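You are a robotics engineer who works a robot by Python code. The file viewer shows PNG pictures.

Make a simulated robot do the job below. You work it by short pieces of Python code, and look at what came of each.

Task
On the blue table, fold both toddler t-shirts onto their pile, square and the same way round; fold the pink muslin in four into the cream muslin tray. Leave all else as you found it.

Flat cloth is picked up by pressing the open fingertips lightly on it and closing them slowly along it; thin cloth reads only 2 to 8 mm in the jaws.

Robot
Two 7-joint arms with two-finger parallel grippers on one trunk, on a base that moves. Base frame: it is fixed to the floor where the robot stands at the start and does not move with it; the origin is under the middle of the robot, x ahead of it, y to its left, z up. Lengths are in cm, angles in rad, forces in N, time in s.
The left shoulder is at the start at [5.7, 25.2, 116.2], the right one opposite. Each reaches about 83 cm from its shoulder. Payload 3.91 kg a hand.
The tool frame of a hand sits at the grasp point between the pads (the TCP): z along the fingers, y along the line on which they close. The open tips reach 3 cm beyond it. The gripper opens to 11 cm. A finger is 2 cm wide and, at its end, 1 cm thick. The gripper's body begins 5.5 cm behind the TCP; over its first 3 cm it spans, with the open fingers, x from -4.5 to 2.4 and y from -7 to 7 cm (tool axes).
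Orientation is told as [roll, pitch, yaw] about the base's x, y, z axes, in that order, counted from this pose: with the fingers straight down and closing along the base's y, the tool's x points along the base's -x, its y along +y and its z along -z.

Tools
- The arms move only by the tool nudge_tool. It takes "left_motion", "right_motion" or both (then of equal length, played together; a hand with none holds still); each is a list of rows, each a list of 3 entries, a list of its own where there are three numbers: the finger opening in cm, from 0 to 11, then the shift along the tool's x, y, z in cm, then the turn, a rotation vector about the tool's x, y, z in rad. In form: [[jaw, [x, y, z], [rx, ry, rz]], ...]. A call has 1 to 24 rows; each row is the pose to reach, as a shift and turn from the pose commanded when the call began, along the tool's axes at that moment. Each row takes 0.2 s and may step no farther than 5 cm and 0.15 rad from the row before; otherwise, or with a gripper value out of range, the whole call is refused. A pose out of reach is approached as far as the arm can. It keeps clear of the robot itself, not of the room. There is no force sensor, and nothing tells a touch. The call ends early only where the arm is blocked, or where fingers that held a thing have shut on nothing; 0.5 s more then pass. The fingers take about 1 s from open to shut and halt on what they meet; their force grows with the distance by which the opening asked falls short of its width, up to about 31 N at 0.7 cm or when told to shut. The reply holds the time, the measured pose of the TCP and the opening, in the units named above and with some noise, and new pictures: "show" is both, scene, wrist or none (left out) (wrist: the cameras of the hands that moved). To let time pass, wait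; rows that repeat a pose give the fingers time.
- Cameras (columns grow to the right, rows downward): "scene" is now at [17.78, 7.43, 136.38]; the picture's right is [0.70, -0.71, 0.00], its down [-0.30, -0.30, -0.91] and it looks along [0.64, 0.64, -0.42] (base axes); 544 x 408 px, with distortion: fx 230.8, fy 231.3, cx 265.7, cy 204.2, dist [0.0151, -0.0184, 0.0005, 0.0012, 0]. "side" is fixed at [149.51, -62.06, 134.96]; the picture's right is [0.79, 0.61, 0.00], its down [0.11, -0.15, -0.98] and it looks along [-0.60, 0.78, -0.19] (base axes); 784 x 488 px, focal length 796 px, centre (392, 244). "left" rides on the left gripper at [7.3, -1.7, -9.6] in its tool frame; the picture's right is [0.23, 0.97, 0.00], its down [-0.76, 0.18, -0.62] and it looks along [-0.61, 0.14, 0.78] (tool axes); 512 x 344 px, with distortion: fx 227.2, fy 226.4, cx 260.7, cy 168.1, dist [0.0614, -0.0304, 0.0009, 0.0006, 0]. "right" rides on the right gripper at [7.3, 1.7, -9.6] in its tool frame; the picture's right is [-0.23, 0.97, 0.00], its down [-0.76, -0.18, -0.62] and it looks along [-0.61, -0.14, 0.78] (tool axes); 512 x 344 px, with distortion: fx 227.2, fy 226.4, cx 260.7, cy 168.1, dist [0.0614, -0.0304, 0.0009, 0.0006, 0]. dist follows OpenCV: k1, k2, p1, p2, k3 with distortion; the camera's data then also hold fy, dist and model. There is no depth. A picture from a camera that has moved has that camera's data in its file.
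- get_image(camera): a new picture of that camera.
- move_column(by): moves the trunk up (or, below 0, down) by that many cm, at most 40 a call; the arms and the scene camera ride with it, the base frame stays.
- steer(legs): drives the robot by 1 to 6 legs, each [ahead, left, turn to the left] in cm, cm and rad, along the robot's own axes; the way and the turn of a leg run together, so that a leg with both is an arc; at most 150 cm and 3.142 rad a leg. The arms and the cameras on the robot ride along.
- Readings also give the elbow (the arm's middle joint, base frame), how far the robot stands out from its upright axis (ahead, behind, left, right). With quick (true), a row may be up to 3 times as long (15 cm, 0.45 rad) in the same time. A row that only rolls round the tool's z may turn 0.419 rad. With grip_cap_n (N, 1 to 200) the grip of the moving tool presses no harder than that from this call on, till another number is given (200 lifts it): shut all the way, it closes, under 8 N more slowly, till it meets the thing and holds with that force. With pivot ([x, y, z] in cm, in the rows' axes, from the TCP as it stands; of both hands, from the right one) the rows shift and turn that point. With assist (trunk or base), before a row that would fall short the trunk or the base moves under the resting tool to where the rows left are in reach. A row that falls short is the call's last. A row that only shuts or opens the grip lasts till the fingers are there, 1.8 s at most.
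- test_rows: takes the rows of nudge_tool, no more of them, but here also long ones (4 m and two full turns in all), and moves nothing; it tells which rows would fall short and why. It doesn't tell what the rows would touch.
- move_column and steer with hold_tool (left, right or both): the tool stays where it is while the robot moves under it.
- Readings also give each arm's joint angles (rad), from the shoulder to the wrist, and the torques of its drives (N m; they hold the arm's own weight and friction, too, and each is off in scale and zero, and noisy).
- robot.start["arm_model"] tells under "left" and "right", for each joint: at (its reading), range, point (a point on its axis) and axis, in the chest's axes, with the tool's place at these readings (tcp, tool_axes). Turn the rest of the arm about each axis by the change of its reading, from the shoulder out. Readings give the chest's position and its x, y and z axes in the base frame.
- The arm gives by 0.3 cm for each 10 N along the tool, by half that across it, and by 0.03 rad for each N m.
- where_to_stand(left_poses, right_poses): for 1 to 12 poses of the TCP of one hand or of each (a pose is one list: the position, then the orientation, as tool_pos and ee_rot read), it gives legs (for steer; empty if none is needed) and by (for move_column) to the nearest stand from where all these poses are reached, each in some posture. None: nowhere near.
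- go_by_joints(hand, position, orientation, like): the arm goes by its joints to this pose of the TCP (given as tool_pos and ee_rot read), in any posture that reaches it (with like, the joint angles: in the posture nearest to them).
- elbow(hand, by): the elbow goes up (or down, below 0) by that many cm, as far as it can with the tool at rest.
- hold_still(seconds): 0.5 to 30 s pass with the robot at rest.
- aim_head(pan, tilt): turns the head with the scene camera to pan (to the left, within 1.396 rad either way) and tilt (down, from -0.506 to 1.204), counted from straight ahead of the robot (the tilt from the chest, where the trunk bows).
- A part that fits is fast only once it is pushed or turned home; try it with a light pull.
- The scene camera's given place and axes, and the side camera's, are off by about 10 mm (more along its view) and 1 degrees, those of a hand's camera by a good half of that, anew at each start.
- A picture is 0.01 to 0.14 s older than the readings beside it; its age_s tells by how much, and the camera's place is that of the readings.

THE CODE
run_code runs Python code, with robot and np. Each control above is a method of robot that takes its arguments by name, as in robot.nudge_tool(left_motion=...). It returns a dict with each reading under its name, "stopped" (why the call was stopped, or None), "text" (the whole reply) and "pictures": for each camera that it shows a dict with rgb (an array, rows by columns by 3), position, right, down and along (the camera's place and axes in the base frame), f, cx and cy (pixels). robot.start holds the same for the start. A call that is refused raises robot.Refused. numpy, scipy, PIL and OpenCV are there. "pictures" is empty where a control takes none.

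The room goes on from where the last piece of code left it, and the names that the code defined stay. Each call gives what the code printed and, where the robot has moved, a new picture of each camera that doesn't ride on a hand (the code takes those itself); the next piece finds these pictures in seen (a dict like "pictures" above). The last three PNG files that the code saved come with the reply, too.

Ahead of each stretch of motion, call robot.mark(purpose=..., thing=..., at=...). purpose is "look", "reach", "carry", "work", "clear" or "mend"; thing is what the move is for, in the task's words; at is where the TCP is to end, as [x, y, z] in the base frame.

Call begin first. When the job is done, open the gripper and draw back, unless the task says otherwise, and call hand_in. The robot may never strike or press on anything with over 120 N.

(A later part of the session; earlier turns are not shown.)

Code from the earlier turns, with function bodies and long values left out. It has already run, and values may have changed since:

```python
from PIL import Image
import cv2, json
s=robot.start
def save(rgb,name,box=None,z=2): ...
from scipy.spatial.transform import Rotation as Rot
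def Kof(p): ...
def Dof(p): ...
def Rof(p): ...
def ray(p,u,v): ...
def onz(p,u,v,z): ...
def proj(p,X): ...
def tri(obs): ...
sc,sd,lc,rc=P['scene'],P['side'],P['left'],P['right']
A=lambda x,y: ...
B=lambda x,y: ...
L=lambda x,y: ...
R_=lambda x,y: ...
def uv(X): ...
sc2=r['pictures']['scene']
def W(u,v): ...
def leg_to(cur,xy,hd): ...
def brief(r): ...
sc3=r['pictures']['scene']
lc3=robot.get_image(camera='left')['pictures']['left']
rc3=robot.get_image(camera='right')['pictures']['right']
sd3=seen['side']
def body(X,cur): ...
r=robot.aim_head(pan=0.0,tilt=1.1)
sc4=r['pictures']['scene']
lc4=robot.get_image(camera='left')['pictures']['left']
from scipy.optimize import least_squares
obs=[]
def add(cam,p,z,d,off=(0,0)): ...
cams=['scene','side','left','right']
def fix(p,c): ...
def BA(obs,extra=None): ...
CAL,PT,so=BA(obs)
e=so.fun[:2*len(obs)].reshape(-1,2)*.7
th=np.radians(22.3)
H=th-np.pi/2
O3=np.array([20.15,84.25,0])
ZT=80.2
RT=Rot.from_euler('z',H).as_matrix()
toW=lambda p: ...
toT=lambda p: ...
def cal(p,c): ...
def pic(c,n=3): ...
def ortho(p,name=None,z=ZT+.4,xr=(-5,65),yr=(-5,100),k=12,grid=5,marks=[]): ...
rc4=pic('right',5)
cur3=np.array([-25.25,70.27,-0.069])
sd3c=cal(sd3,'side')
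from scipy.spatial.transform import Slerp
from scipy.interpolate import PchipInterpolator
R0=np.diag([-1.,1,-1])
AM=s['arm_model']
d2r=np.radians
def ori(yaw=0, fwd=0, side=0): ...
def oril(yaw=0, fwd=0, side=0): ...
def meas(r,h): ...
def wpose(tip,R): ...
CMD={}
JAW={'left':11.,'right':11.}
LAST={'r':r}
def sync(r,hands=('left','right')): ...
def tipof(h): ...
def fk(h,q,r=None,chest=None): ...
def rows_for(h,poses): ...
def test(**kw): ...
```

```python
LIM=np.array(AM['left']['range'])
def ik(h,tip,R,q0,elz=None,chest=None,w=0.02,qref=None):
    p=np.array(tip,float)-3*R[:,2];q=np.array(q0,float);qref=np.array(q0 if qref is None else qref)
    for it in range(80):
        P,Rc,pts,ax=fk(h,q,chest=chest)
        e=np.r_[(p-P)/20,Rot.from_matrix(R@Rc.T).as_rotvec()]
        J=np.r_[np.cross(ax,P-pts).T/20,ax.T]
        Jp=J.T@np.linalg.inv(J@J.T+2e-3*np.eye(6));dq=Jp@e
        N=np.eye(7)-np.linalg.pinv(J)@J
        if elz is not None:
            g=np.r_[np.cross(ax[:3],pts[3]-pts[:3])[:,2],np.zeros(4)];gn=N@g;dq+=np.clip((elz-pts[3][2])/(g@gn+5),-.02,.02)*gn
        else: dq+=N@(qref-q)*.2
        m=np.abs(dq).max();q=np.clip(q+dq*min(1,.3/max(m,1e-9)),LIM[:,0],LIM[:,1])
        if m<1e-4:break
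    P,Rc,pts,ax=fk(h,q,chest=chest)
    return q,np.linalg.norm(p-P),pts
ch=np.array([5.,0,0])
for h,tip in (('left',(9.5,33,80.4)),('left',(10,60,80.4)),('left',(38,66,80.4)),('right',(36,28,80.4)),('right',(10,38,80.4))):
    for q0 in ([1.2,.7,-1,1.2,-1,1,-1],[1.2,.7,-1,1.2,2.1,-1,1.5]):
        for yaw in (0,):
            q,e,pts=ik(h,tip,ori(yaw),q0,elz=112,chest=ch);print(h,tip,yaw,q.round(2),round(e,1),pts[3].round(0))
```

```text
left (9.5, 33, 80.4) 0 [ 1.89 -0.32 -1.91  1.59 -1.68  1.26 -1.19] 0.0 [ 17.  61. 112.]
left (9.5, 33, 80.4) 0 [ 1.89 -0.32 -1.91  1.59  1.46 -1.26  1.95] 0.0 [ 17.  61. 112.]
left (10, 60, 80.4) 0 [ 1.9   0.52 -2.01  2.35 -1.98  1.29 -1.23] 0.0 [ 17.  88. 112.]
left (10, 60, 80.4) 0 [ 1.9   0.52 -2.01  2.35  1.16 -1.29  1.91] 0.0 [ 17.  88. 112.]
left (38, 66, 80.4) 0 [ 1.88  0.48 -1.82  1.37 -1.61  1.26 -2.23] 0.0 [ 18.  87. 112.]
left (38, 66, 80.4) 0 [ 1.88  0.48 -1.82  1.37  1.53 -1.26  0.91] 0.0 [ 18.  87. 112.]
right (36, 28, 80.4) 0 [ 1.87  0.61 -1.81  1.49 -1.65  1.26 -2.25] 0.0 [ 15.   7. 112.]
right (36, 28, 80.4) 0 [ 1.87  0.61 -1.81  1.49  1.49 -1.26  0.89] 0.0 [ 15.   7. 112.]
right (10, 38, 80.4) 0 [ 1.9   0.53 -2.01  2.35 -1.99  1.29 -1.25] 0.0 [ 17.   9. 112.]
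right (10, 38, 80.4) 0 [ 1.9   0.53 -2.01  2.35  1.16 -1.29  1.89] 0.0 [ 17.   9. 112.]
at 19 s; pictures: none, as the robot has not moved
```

```python
qB=[1.6,.6,-1.5,1.5,1.4,-1.26,1.0]
qr,e,pr=ik('right',(33,28,92),ori(0,20),qB,elz=113);print(qr,e,pr[3])
ql,e,pl=ik('left',(10,37,92),ori(-10,0,-10),qB,elz=115);print(ql,e,pl[3])
for h,q1 in (('right',qr),('left',ql)):
    q0=np.array(r[h+'_joint angles'])
    for a in np.linspace(0,1,6):
        p,R,pts,ax=fk(h,q0+a*(q1-q0));print(h,round(a,1),p.round(0),pts[3].round(0),pts[5].round(0))
```

```text
[ 1.865  0.771 -1.505  1.825  1.169 -1.397  1.071] 1.536100960135029e-08 [  7.471   2.935 113.   ]
[ 1.964 -0.005 -1.62   1.83   1.481 -1.363  1.673] 4.089814468893956e-08 [ 15.332  71.189 115.   ]
right 0.0 [ 13.  54. 129.] [  9.  26. 136.] [ 13.  54. 148.]
right 0.2 [ 11.  61. 130.] [ 11.  21. 131.] [ 19.  49. 143.]
right 0.4 [ 18.  62. 136.] [ 13.  16. 127.] [ 23.  43. 136.]
right 0.6 [ 34.  55. 132.] [ 12.  11. 122.] [ 26.  38. 129.]
right 0.8 [ 42.  42. 114.] [ 10.   7. 117.] [ 27.  33. 121.]
right 1.0 [32. 28. 95.] [  7.   3. 113.] [ 25.  28. 113.]
left 0.0 [  8.  94. 122.] [-20. 104. 132.] [  8.  94. 141.]
left 0.2 [ 13.  94. 111.] [-16. 108. 119.] [ 12. 100. 129.]
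left 0.4 [ 19.  83. 102.] [ -7. 105. 109.] [ 20.  93. 119.]
left 0.6 [22. 66. 99.] [  4.  97. 105.] [ 25.  76. 115.]
left 0.8 [18. 48. 98.] [ 13.  85. 108.] [ 21.  56. 115.]
left 1.0 [10. 38. 95.] [ 15.  71. 115.] [ 10.  41. 114.]
at 19 s; pictures: none, as the robot has not moved
```

```python
def mk(purpose,thing,tip): robot.mark(purpose=purpose,thing=thing,at=[float(v) for v in toW(np.array(tip,float)+[0,0,3])])
def gbj(h,tip,R,q):
    w=wpose(tip,R);r=robot.go_by_joints(hand=h,position=[float(v) for v in w[:3]],orientation=[float(v) for v in w[3:]],like=[float(v) for v in q])
    LAST['r']=r;CMD[h]=(np.array(tip,float)-3*R[:,2],R);rep(r,[h]);return r
def rep(r,hs=('left','right')):
    for h in hs:
        p,R=meas(r,h)
        print(h,'tip',(p+3*R[:,2]).round(2),'err',(p+3*R[:,2]-tipof(h)).round(2),'rot',Rot.from_matrix(R@CMD[h][1].T).as_rotvec().round(3),'jaw',r[h+'_gripper_width'],'q',np.round(r[h+'_joint angles'],2),'elb',toT(r[h+'_elbow']).round(0))
    extra=[l for l in r['text'].split('\n') if l.split(':')[0] not in s]
    print('t',r['clock'],'stopped',r['stopped'],extra)
YS='yellow toddler t-shirt'
mk('reach',YS,(33,28,92));r=gbj('right',(33,28,92),ori(0,20),qr)
mk('reach',YS,(10,37,92));r=gbj('left',(10,37,92),ori(-10,0,-10),ql)
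r=robot.aim_head(pan=0.0,tilt=1.1);print(r['head pan, tilt'],r['text'][-60:])
p=pic('scene');save(p['rgb'],'a.png',None,2.5)
save(pic('left')['rgb'],'b.png',None,2);save(pic('right')['rgb'],'c.png',None,2)
```

```text
right tip [32.99 28.03 91.96] err [-0.01  0.03 -0.04] rot [-0.001 -0.001  0.   ] jaw 11.0 q [ 1.82  0.77 -1.45  1.83  1.14 -1.42  1.06] elb [  7.   3. 112.]
t 25.1 stopped None []
left tip [10.   37.05 92.03] err [-0.    0.05  0.03] rot [0.001 0.002 0.003] jaw 11.0 q [ 1.95 -0.   -1.6   1.83  1.47 -1.39  1.67] elb [ 15.  71. 114.]
t 30.2 stopped None []
[0.0, 1.101] .0], [0.1548, -0.3834, 0.9105]]
head pan, tilt: [0.0, 1.101]
at 32 s; pictures: scene, side, a.png, b.png, c.png
```

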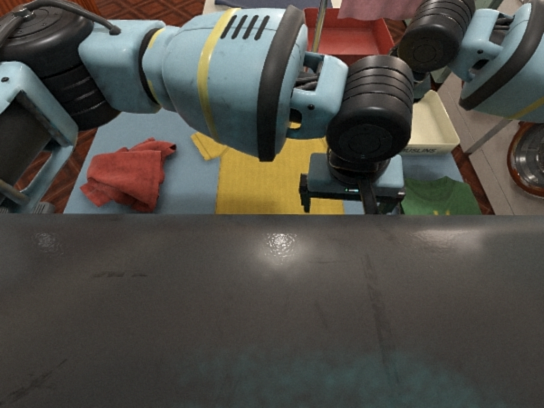

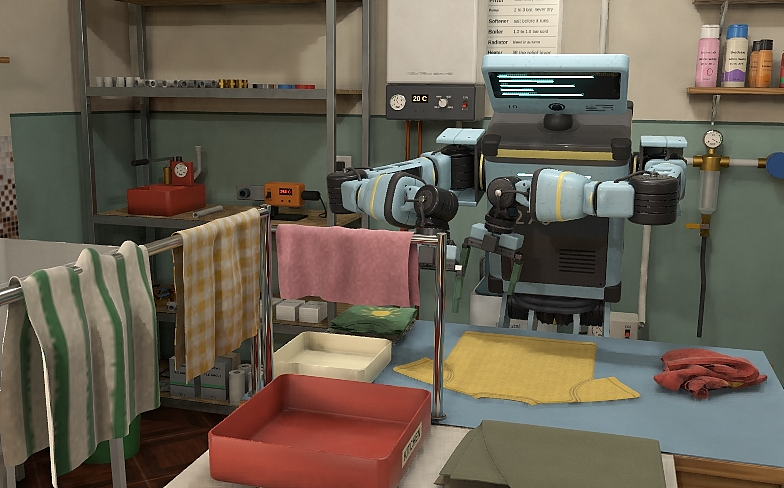

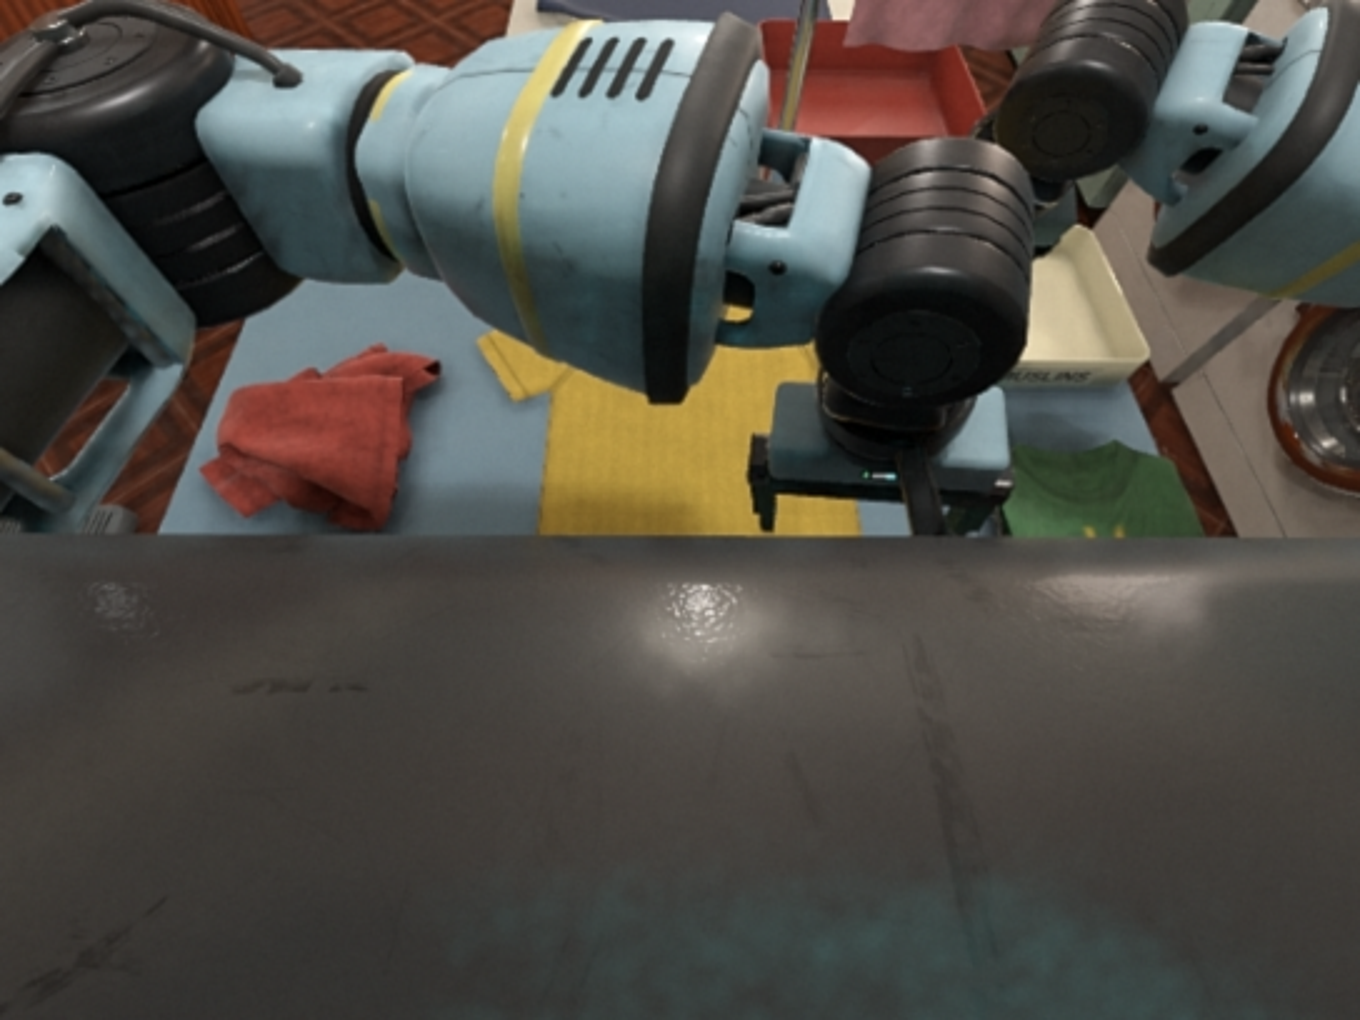

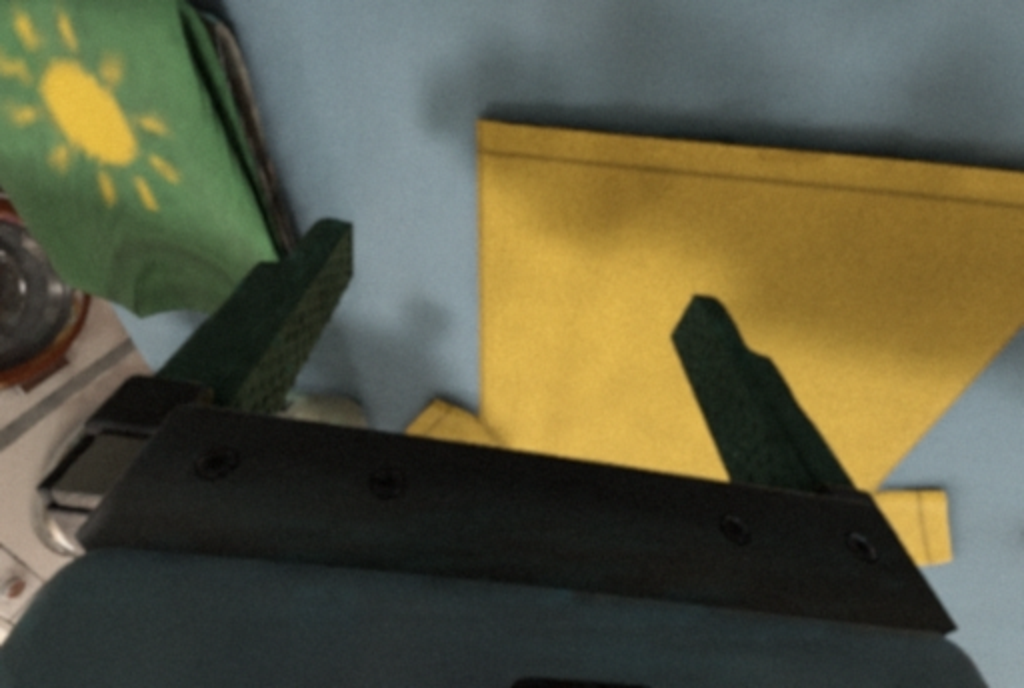

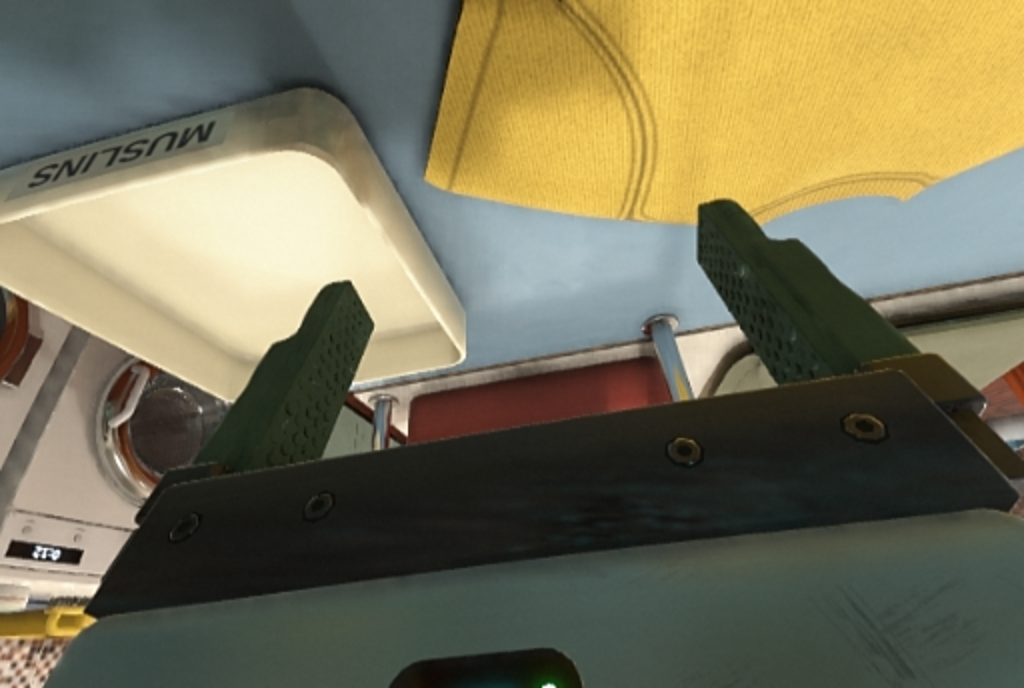

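```python
pl_=pic('left');pr_=pic('right')
ortho(pl_,'a.png',xr=(0,30),yr=(15,55),k=22);ortho(pr_,'b.png',xr=(25,55),yr=(12,55),k=22)
for h,p in (('left',pl_),('right',pr_)):
    P,R=meas(r,h)
    print(h,[(2*proj(p,toW(P+R@[x,y,3]))[0]+.5).round(0) for y in(-5.5,5.5) for x in (-1,1)])
print(r['chest position'],toT(r['chest position']),r['trunk travel left (down, up)'],r['stands out'])
def plan(kw,v=3.5,w=.12,n=None,ease=True):
    hs=list(kw);m=len(kw[hs[0]]);K={}
    for h in hs: K[h]=[(tipof(h),CMD[h][1],JAW[h])]+[(np.array(t,float),R,j) for t,R,j in kw[h]]
    if n is None:
        dt=[max(max(np.linalg.norm((K[h][i+1][0]-3*K[h][i+1][1][:,2])-(K[h][i][0]-3*K[h][i][1][:,2]))/v,np.linalg.norm(K[h][i+1][0]-K[h][i][0])/v,Rot.from_matrix(K[h][i+1][1]@K[h][i][1].T).magnitude()/w,abs(K[h][i+1][2]-K[h][i][2])/2.2,.3) for h in hs) for i in range(m)]
    else: dt=list(n)
    T=np.r_[0,np.cumsum(dt)]
    for extra in range(40):
        N=int(np.ceil(T[-1]-1e-6))+extra+(1 if ease and n is None else 0)
        if ease and N>2:
            wt=np.ones(N);wt[0]=wt[-1]=.5;ts=np.cumsum(wt)/wt.sum()*T[-1]
        else: ts=np.arange(1,N+1)/N*T[-1]
        ts=np.minimum(ts,T[-1]);out={};ok=True
        for h in hs:
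            P=PchipInterpolator(T,np.array([k[0] for k in K[h]]))(ts);Rs=Slerp(T,Rot.from_matrix([k[1] for k in K[h]]))(ts).as_matrix();J=np.interp(ts,T,[k[2] for k in K[h]])
            out[h]=[(p-3*R[:,2],R,j) for p,R,j in zip(P,Rs,J)];pp,Rp=CMD[h]
            for p,R,j in out[h]:
                if np.linalg.norm(p-pp)>4.9 or Rot.from_matrix(R@Rp.T).magnitude()>.147: ok=False
                pp,Rp=p,R
        if ok: return out
    raise Exception('no plan')
def go(v=3.5,w=.12,n=None,ease=True,dry=False,opts={},quiet=False,**kw):
    out=plan(kw,v,w,n,ease);hs=list(kw);N=len(out[hs[0]])
    for h in hs:
        for i,(p,R,j) in enumerate(out[h]):
            if j<1.25 and kw[h][-1][2]==0: out[h][i]=(p,R,0.)
    if dry:
        idx=np.unique(np.linspace(0,N-1,min(N,24)).round().astype(int))
        print(N,'rows:',robot.test_rows(**{h+'_motion':rows_for(h,[out[h][i] for i in idx]) for h in hs})['text']);return
    for ch in np.array_split(np.arange(N),int(np.ceil(N/24))):
        r=robot.nudge_tool(**{h+'_motion':rows_for(h,[out[h][i] for i in ch]) for h in hs},**opts);LAST['r']=r
        for h in hs: CMD[h]=out[h][ch[-1]][:2];JAW[h]=out[h][ch[-1]][2]
        extra=[l for l in r['text'].split('\n') if l.split(':')[0] not in s]
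        if r['stopped'] or any('short' in l or 'block' in l for l in extra):
            rep(r);sync(r,hs);print('!!! resynced');raise Exception('stopped')
    if not quiet: rep(r,hs)
    return r
def force(r,h,r0):
    P,R,pts,ax=fk(h,r[h+'_joint angles'],r);J=np.cross(ax,P+3*R[:,2]-pts)/100
    return -np.linalg.lstsq(J[:6],(np.array(r[h+'_joint torques'])-r0[h+'_joint torques'])[:6],rcond=None)[0]
go(left=[((9.5,33.6,84),ori(0),3.4),((9.5,33.6,80.4),ori(0),3.4),((9.5,38,84),ori(0,0,-15),0),((9.5,42,82),ori(0,0,-35),0),((9.5,48,86),ori(0,0,-35),3)],
   right=[((35.5,27,84),ori(0,20),4.6),((35.5,27,80.4),ori(0,20),4.6),((35.5,38,88),ori(0,20,-15),0),((35.5,47,82),ori(0,20,-30),0),((35.5,53,86),ori(0,20,-30),3)],dry=True)
```

```text
left [array([371., 267.]), array([373., 211.]), array([677., 326.]), array([703., 281.])]
right [array([362., 331.]), array([335., 286.]), array([670., 270.]), array([668., 214.])]
[58.28, 121.31, 116.89] [-19.82   49.341 116.89 ] [-42.3, 9.1] [58.0, 28.0, 31.0, 53.0]
15 rows: right hand would fall short: row 15 (row 15: the arm would meet the robot's body; short by 1.3 cm and 0.0 rad; no clear posture reaches the last pose from here; it does with the base 7.1 cm ahead and 7.1 to the left; it does with the tool turned by [0.262, -0.419, 0.157] rad about the base axes; with assist the robot looks for a place from which the rows are in reach)
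at 32 s; pictures: scene, side, a.png, b.png
```

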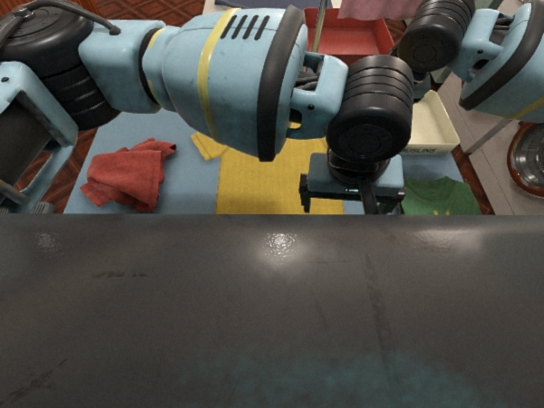

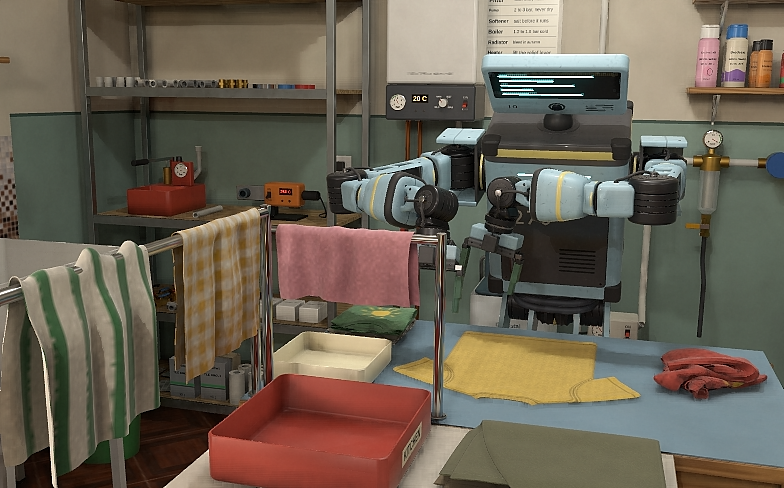

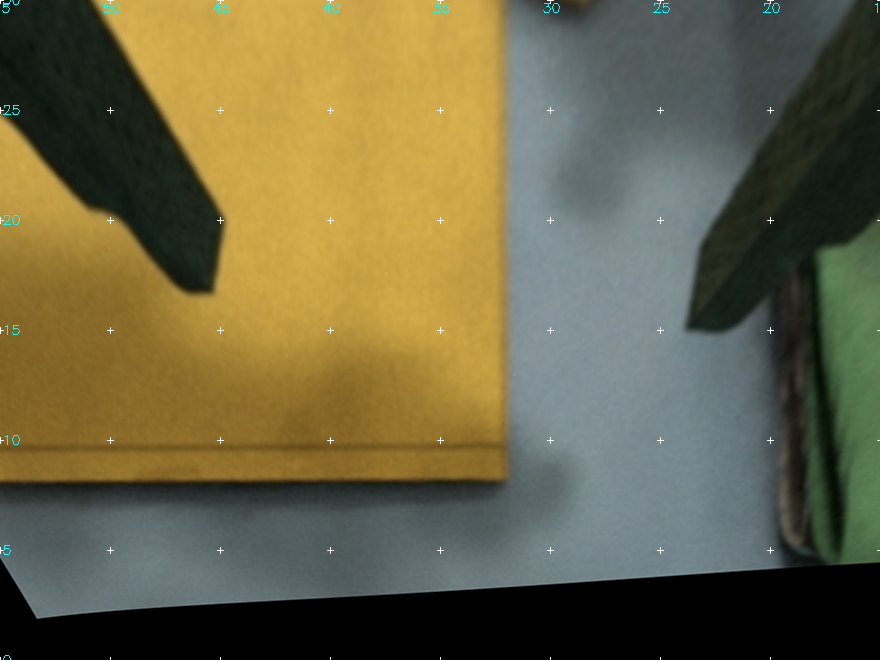

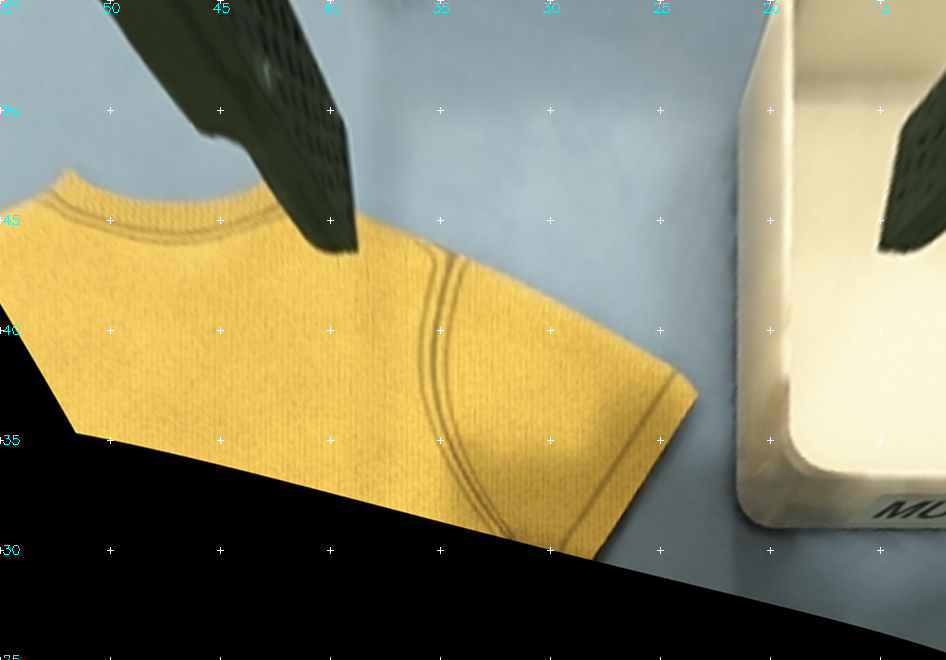

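```python
def raw(c):
    return robot.get_image(camera=c)['pictures'][c]
lraw,rraw=raw('left'),raw('right')
add('left',lraw,2,dict(HR=(478,120)));add('right',rraw,2,dict(SRu=(425,180),cL=(900,201),p2=(660,325)))
obs=[o for o in obs if not(o[2]=='SRu' and o[0]=='scene')]
FT=[]
for h,p,px in (('left',lraw,[(352,275),(352,222),(672,335),(695,296)]),('right',rraw,[(374,325),(350,281),(698,258),(699,205)])):
    P,R=meas(r,h)
    for (y,x),q in zip([(y,x) for y in(-5.5,5.5) for x in (-1,1)],px): FT.append((h,p,toW(P+R@[x,y,3]),(np.array(q)+.5)/2-.5))
def BA2(obs):
    names=sorted({o[2] for o in obs});X0=np.array([PT[n] for n in names])
    def f(x):
        C=dict(zip(cams,x[:24].reshape(4,6)));X=dict(zip(names,x[24:].reshape(-1,3)));e=[]
        for c,p,k,u,v in obs: e+=list((proj(fix(p,C[c]),X[k])[0]-[u,v])/(0.7 if (p is not lraw and p is not rraw) else 2.5))
        for c,p,Xw,q in FT: e+=list((proj(fix(p,C[c]),Xw)[0]-q)/1.5)
        for c in cams:
            k=1 if c in('scene','side') else .6
            e+=list(C[c][:3]/(k*np.array([.7,.7,1.2])))+list(C[c][3:]/(k*0.012))
        zt=np.mean([X[k][2] for k in('T00','T01','T10','T11')])
        e+=[(X[k][2]-zt)/.05 for k in('T00','T01','T10','T11')]+[(X[k][2]-zt-.4)/.15 for k in('HR','HL','SRl','SRu','SLl','SLu','cR','cL')]
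        return np.array(e)
    so=least_squares(f,np.r_[np.concatenate([CAL[c] for c in cams]),X0.ravel()],loss='soft_l1')
    return dict(zip(cams,so.x[:24].reshape(4,6))),dict(zip(names,so.x[24:].reshape(-1,3))),so
CAL,PT,so=BA2(obs)
for c in cams:print(c,CAL[c])
for k in PT:print(k,toT(PT[k]).round(2))
print(so.fun[2*len(obs):2*len(obs)+16]*1.5,np.sqrt((so.fun[:2*len(obs)]**2).mean())*.7)
print(toT(onz(cal(lraw,'left'),239,60,80.6)),toT(onz(cal(rraw,'right'),212.5,90,80.6)))
```

```text
scene [-0.688  1.621  0.452  0.016 -0.001  0.002]
side [-0.672  0.069  1.474  0.003  0.003  0.011]
left [ 0.027 -0.355 -0.356  0.003  0.011  0.003]
right [-0.273  0.174 -0.132 -0.01  -0.016 -0.01 ]
HL [ 7.43 61.18 80.11]
HR [ 7.59 31.73 80.08]
SLl [29.08 65.14 80.18]
SLu [37.3  70.09 80.11]
SRl [28.97 27.78 80.18]
SRu [37.5  22.69 80.14]
T00 [ 0.21  0.13 79.64]
T01 [59.61 -0.19 79.65]
T10 [ 0.22 96.58 79.63]
T11 [59.68 96.85 79.65]
cL [47.43 51.5  79.97]
cR [46.99 41.01 79.98]
p1 [57.38  2.44 79.73]
p2 [57.63 36.36 80.16]
sun [ 8.58 11.5  83.23]
[ 1.044  0.869  0.823 -0.846 -0.998  1.266  0.504 -2.17   0.698  1.461 -0.411 -0.5   -0.614  2.312 -0.702 -0.719] 0.6001342652882223
[ 8.051 32.431 80.6  ] [37.313 22.835 80.6  ]
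at 32 s; pictures: none, as the robot has not moved
```

```python
mk('reach',YS,(9.7,34.1,80.2))
r=go(left=[((9.7,34.1,85),ori(0),4.5),((9.7,34.1,81.3),ori(0),3.4)],right=[((35,26.8,86),ori(0,20),5.5),((35,26.8,81.6),ori(0,20),4.6)],v=3)
r_free=r
l2,r2=pic('left'),pic('right')
save(l2['rgb'],'a.png',None,2);save(r2['rgb'],'b.png',None,2)
```

```text
left tip [ 9.68 34.09 81.32] err [-0.02 -0.01  0.02] rot [ 0.002 -0.    -0.001] jaw 3.36 q [ 1.81 -0.22 -1.79  1.52  1.4  -1.39  1.78] elb [ 13.  64. 109.]
right tip [35.   26.77 81.57] err [ 0.   -0.03 -0.03] rot [0.003 0.002 0.003] jaw 4.54 q [ 1.67  0.73 -1.52  1.66  1.02 -1.22  1.  ] elb [  7.   4. 107.]
t 33.6 stopped None ["left joints allow a turn about the tool's z of: [4.712, -1.222]", "right joints allow a turn about the tool's z of: [2.793, -4.189]"]
at 34 s; pictures: scene, side, a.png, b.png
```

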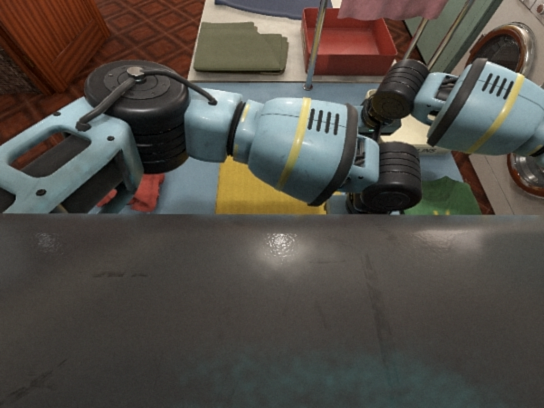

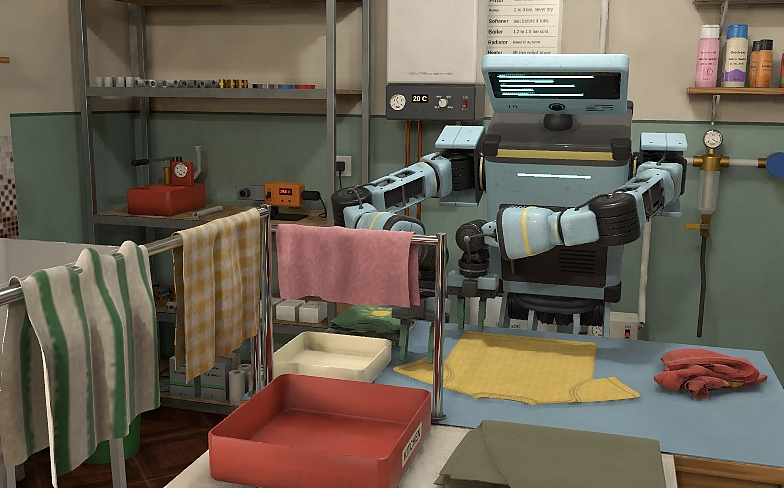

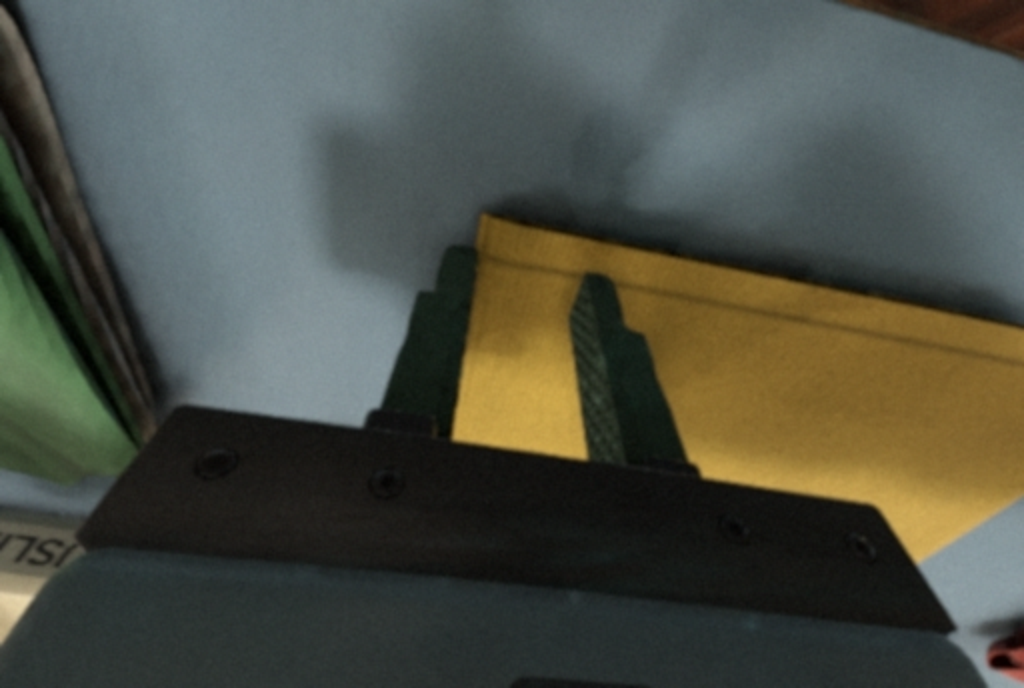

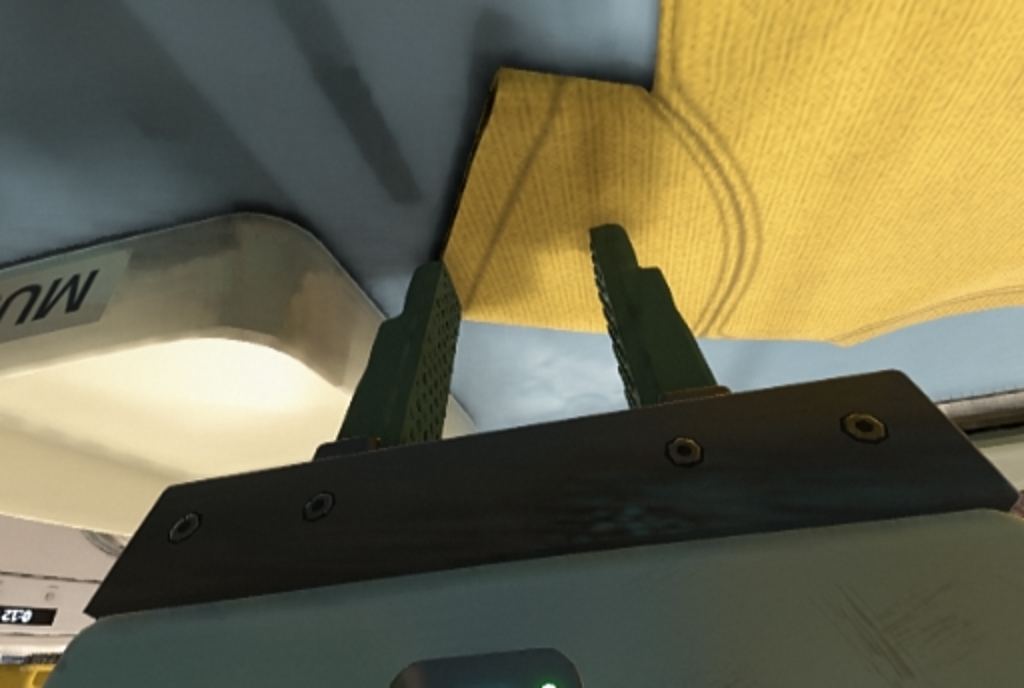

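```python
def t2(*o):
    X,e=tri([(p,(x+.5)/z-.5,(y+.5)/z-.5) for p,x,y,z in o]);return toT(X).round(2),e
def pT(p,x,y,z,zoom=2): return toT(onz(p,(x+.5)/zoom-.5,(y+.5)/zoom-.5,z)).round(2)
print(t2((cal(lraw,'left'),478,120,2),(l2,482,212,2)))
print(t2((cal(rraw,'right'),900,201,2),(r2,0,0,2)) if 0 else '')
print(t2((cal(rraw,'right'),631,220,2),(r2,706,336,2)))
for z in (79.6,80.1,80.6): print(z,pT(l2,482,212,z),pT(r2,498,68,z),pT(r2,652,90,z),pT(r2,849,346,z))
```

```text
(array([ 8.2 , 32.25, 80.  ]), [0.0, 0.0])

(array([44.08, 34.07, 80.2 ]), [0.0, 0.0])
79.6 [ 8.29 32.27 79.6 ] [29.73 27.5  79.6 ] [31.3  31.27 79.6 ] [49.3  42.65 79.6 ]
80.1 [ 8.07 32.28 80.1 ] [29.47 27.53 80.1 ] [30.98 31.14 80.1 ] [48.2  42.02 80.1 ]
80.6 [ 7.85 32.28 80.6 ] [29.21 27.55 80.6 ] [30.65 31.01 80.6 ] [47.1 41.4 80.6]
at 34 s; pictures: none, as the robot has not moved
```

```python
r=go(left=[((9.8,34.3,79.7),ori(0),3.4)],right=[((35.2,26.8,80.1),ori(0,20),4.6)],n=[3])
for h in CMD: print(h,force(r,h,r_free))
save(pic('left')['rgb'],'a.png',(150,60,400,260),4);save(pic('right')['rgb'],'b.png',(150,20,400,220),4)
```

```text
left tip [ 9.74 34.26 80.13] err [-0.06 -0.04  0.43] rot [ 0.003 -0.002 -0.001] jaw 3.33 q [ 1.79 -0.22 -1.81  1.5   1.38 -1.37  1.78] elb [ 13.  64. 109.]
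right tip [35.19 26.82 80.68] err [-0.01  0.02  0.58] rot [ 0.    -0.004  0.002] jaw 4.54 q [ 1.65  0.72 -1.52  1.63  1.   -1.21  1.  ] elb [  7.   4. 107.]
t 34.6 stopped None ["left joints allow a turn about the tool's z of: [4.712, -1.222]", "right joints allow a turn about the tool's z of: [2.793, -4.189]"]
left [ 2.809  0.854 11.485]
right [-3.948 -2.298 12.107]
at 35 s; pictures: scene, side, a.png, b.png
```

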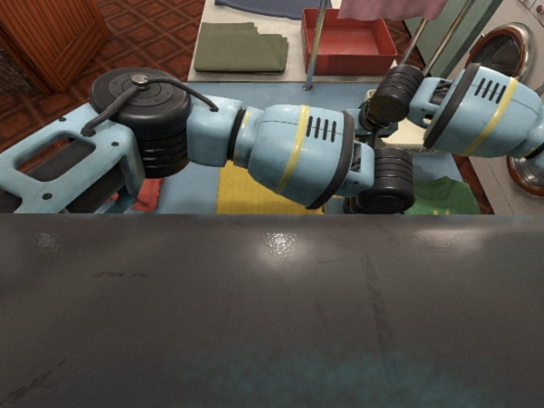

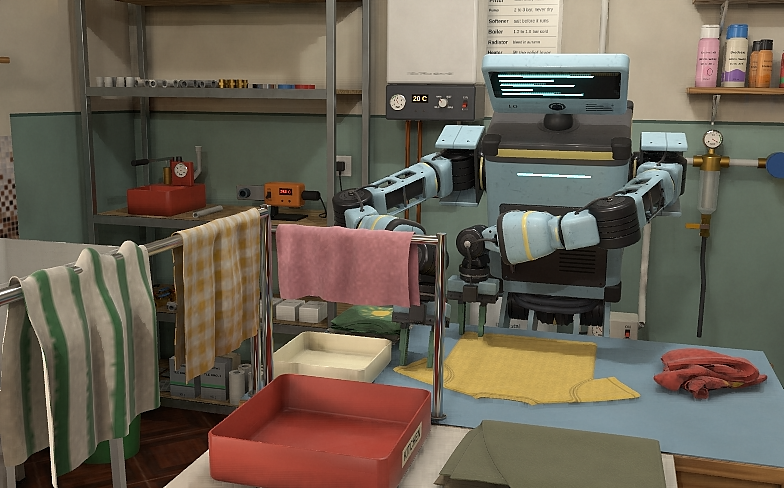

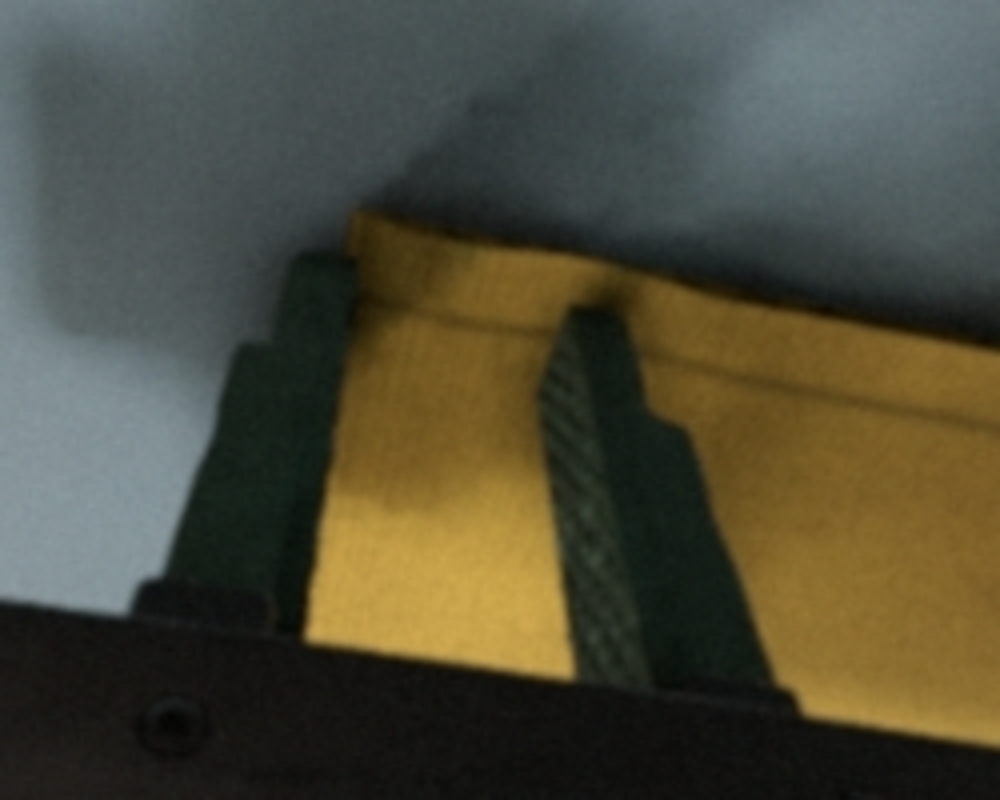

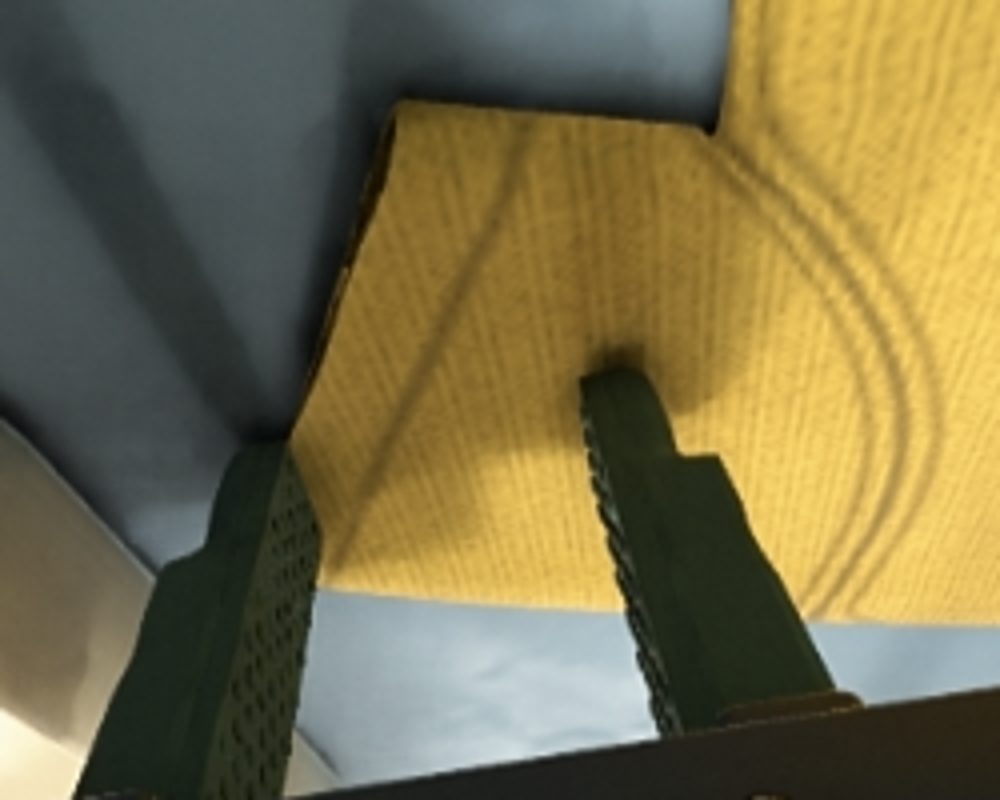

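```python
mk('work',YS,(9.8,35.7,80))
def pinch(n=6,**kw):
    # kw: hand=(end tip); the jaws close evenly while the tip goes there
    rows={}
    for h,t in kw.items():
        p0,R=CMD[h];p1=np.array(t,float)-3*R[:,2];j0=JAW[h];L=[]
        for i in range(1,n+1):
            a=i/n;j=j0*(1-a);p=p0+(p1-p0)*a;p[2]=p0[2]+(p1[2]-p0[2])*min(1,2*a);L.append((p,R,0. if j<1.25 else j))
        L+= [L[-1]]*2;rows[h]=L
    r=robot.nudge_tool(**{h+'_motion':rows_for(h,L) for h,L in rows.items()});LAST['r']=r
    for h,L in rows.items(): CMD[h]=L[-1][:2];JAW[h]=0.
    rep(r,list(kw));return r
r=pinch(left=(9.8,35.6,79.92),right=(35.2,28.7,80.45))
def hp(box=(130,20,400,236),z=3.5):
    a,b=pic('left'),pic('right')
    im=np.concatenate([np.asarray(Image.fromarray(p['rgb'].astype(np.uint8)).crop(box).resize((int((box[2]-box[0])*z),int((box[3]-box[1])*z)),Image.BICUBIC)) for p in (a,b)],1)
    Image.fromarray(im).save('h.png');return a,b
def sv(box=(330,250,700,430),z=3.6,name='s.png'):
    p=pic('side');save(p['rgb'],name,box,z);return p
hp(z=3);sv();
```

```text
left tip [ 9.74 35.55 80.16] err [-0.06 -0.05  0.24] rot [-0.005 -0.005 -0.001] jaw 0.5 q [ 1.79 -0.18 -1.81  1.57  1.36 -1.36  1.79] elb [ 14.  66. 109.]
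right tip [35.21 28.66 80.72] err [ 0.01 -0.04  0.27] rot [-0.002 -0.004  0.001] jaw 0.34 q [ 1.65  0.68 -1.52  1.63  0.98 -1.23  1.04] elb [  8.   6. 107.]
t 36.3 stopped None ["left joints allow a turn about the tool's z of: [4.712, -1.222]", "right joints allow a turn about the tool's z of: [2.793, -4.363]"]
at 36 s; pictures: scene, side, h.png, s.png
```

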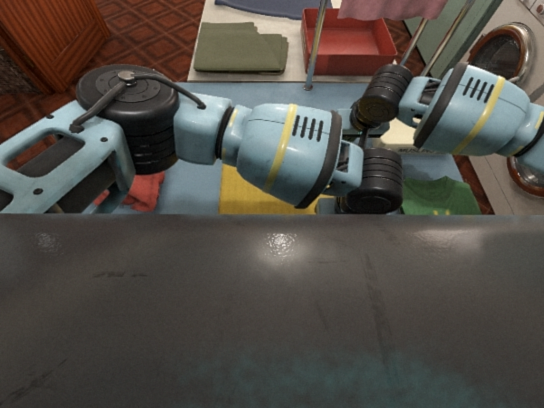

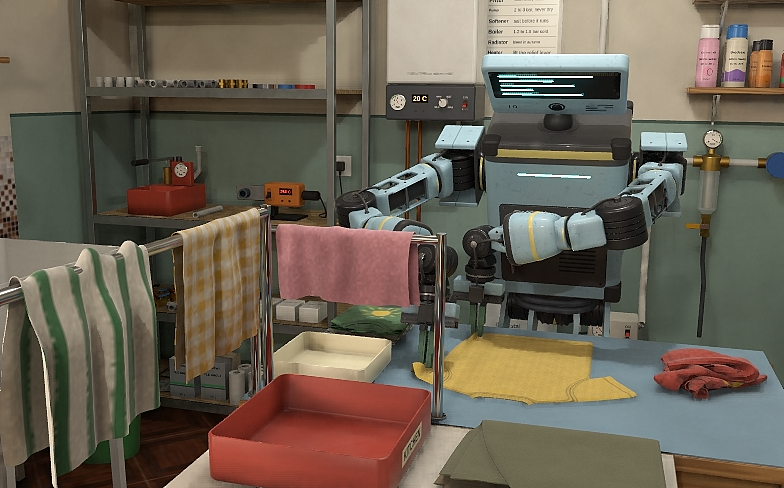

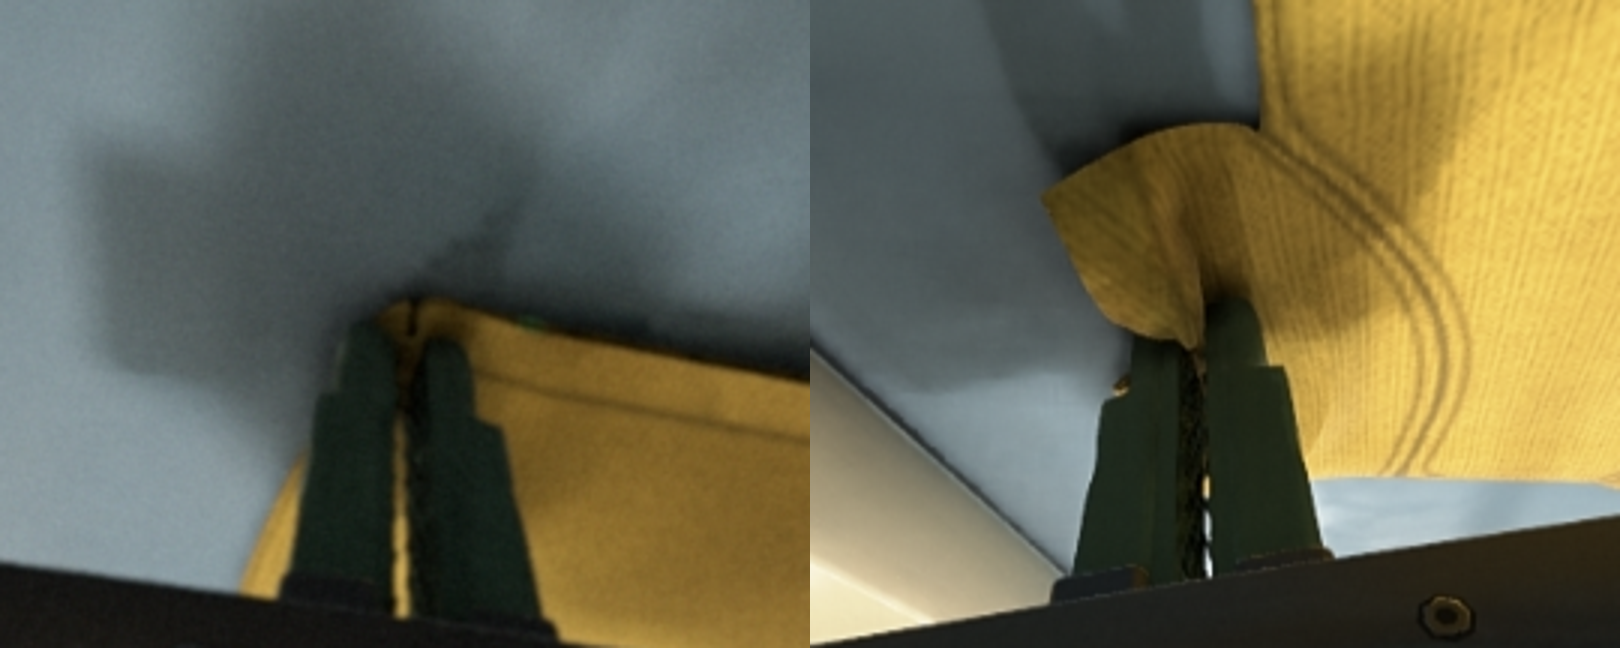

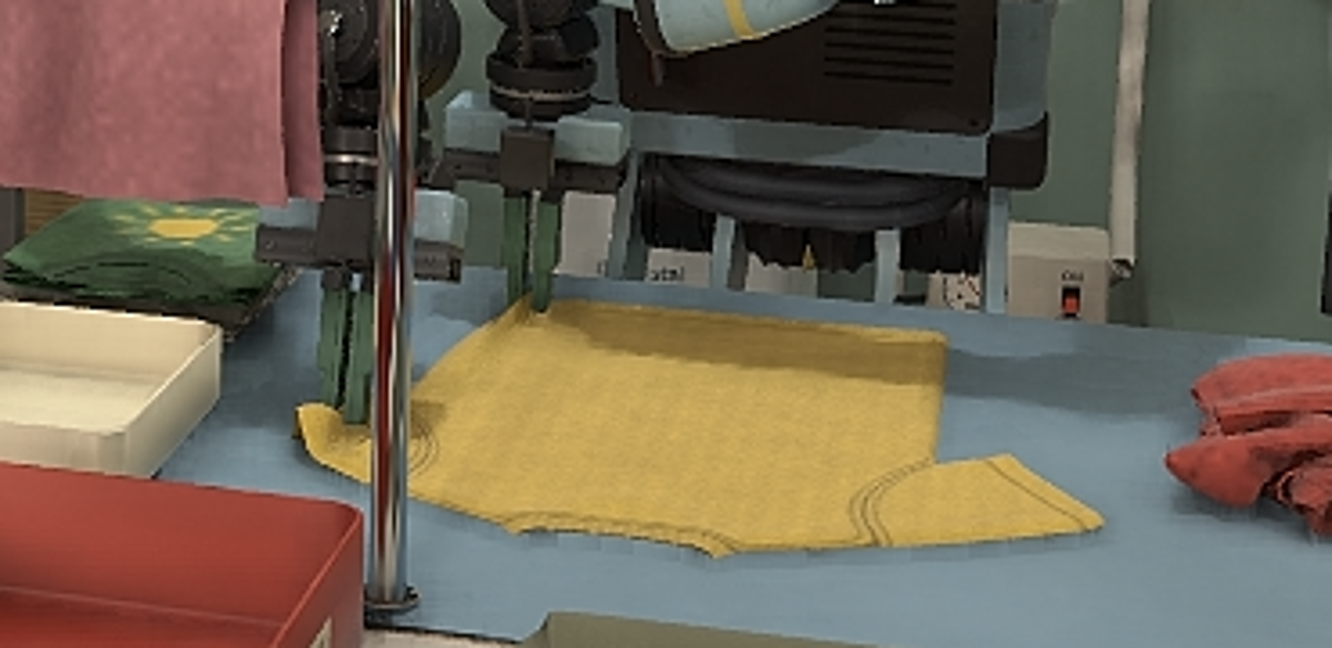

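```python
mk('work',YS,(9.8,40.5,82))
kw=dict(left=[((9.8,36,82.3),ori(0,0,-5),0),((9.8,38,83.4),ori(0,0,-20),0),((9.8,39.6,83),ori(0,0,-32),0),((9.8,40.6,82),ori(0,0,-42),0)],
 right=[((35.2,30.5,84.5),ori(0,20,0),0),((35.2,37.5,87.5),ori(0,20,-10),0),((35.2,43,85.7),ori(0,20,-22),0),((35.2,45.6,82.4),ori(0,20,-30),0)])
r=go(v=2,w=.08,**kw)
hp((60,0,460,260),2);sv();
```

```text
left tip [ 9.78 40.56 82.04] err [-0.02 -0.04  0.04] rot [ 0.    -0.005 -0.003] jaw 0.48 q [ 1.59  0.44 -1.74  2.06  0.96 -0.73  1.75] elb [ 11.  86. 103.]
right tip [35.21 45.6  82.34] err [ 0.01 -0.   -0.06] rot [ 0.003  0.001 -0.001] jaw 0.34 q [ 1.75 -0.08 -1.72  1.08  0.9  -1.68  1.12] elb [ 14.  29. 108.]
t 39.4 stopped None ["left joints allow a turn about the tool's z of: [6.283, -2.094]", "right joints allow a turn about the tool's z of: [2.269, -4.189]"]
at 39 s; pictures: scene, side, h.png, s.png
```

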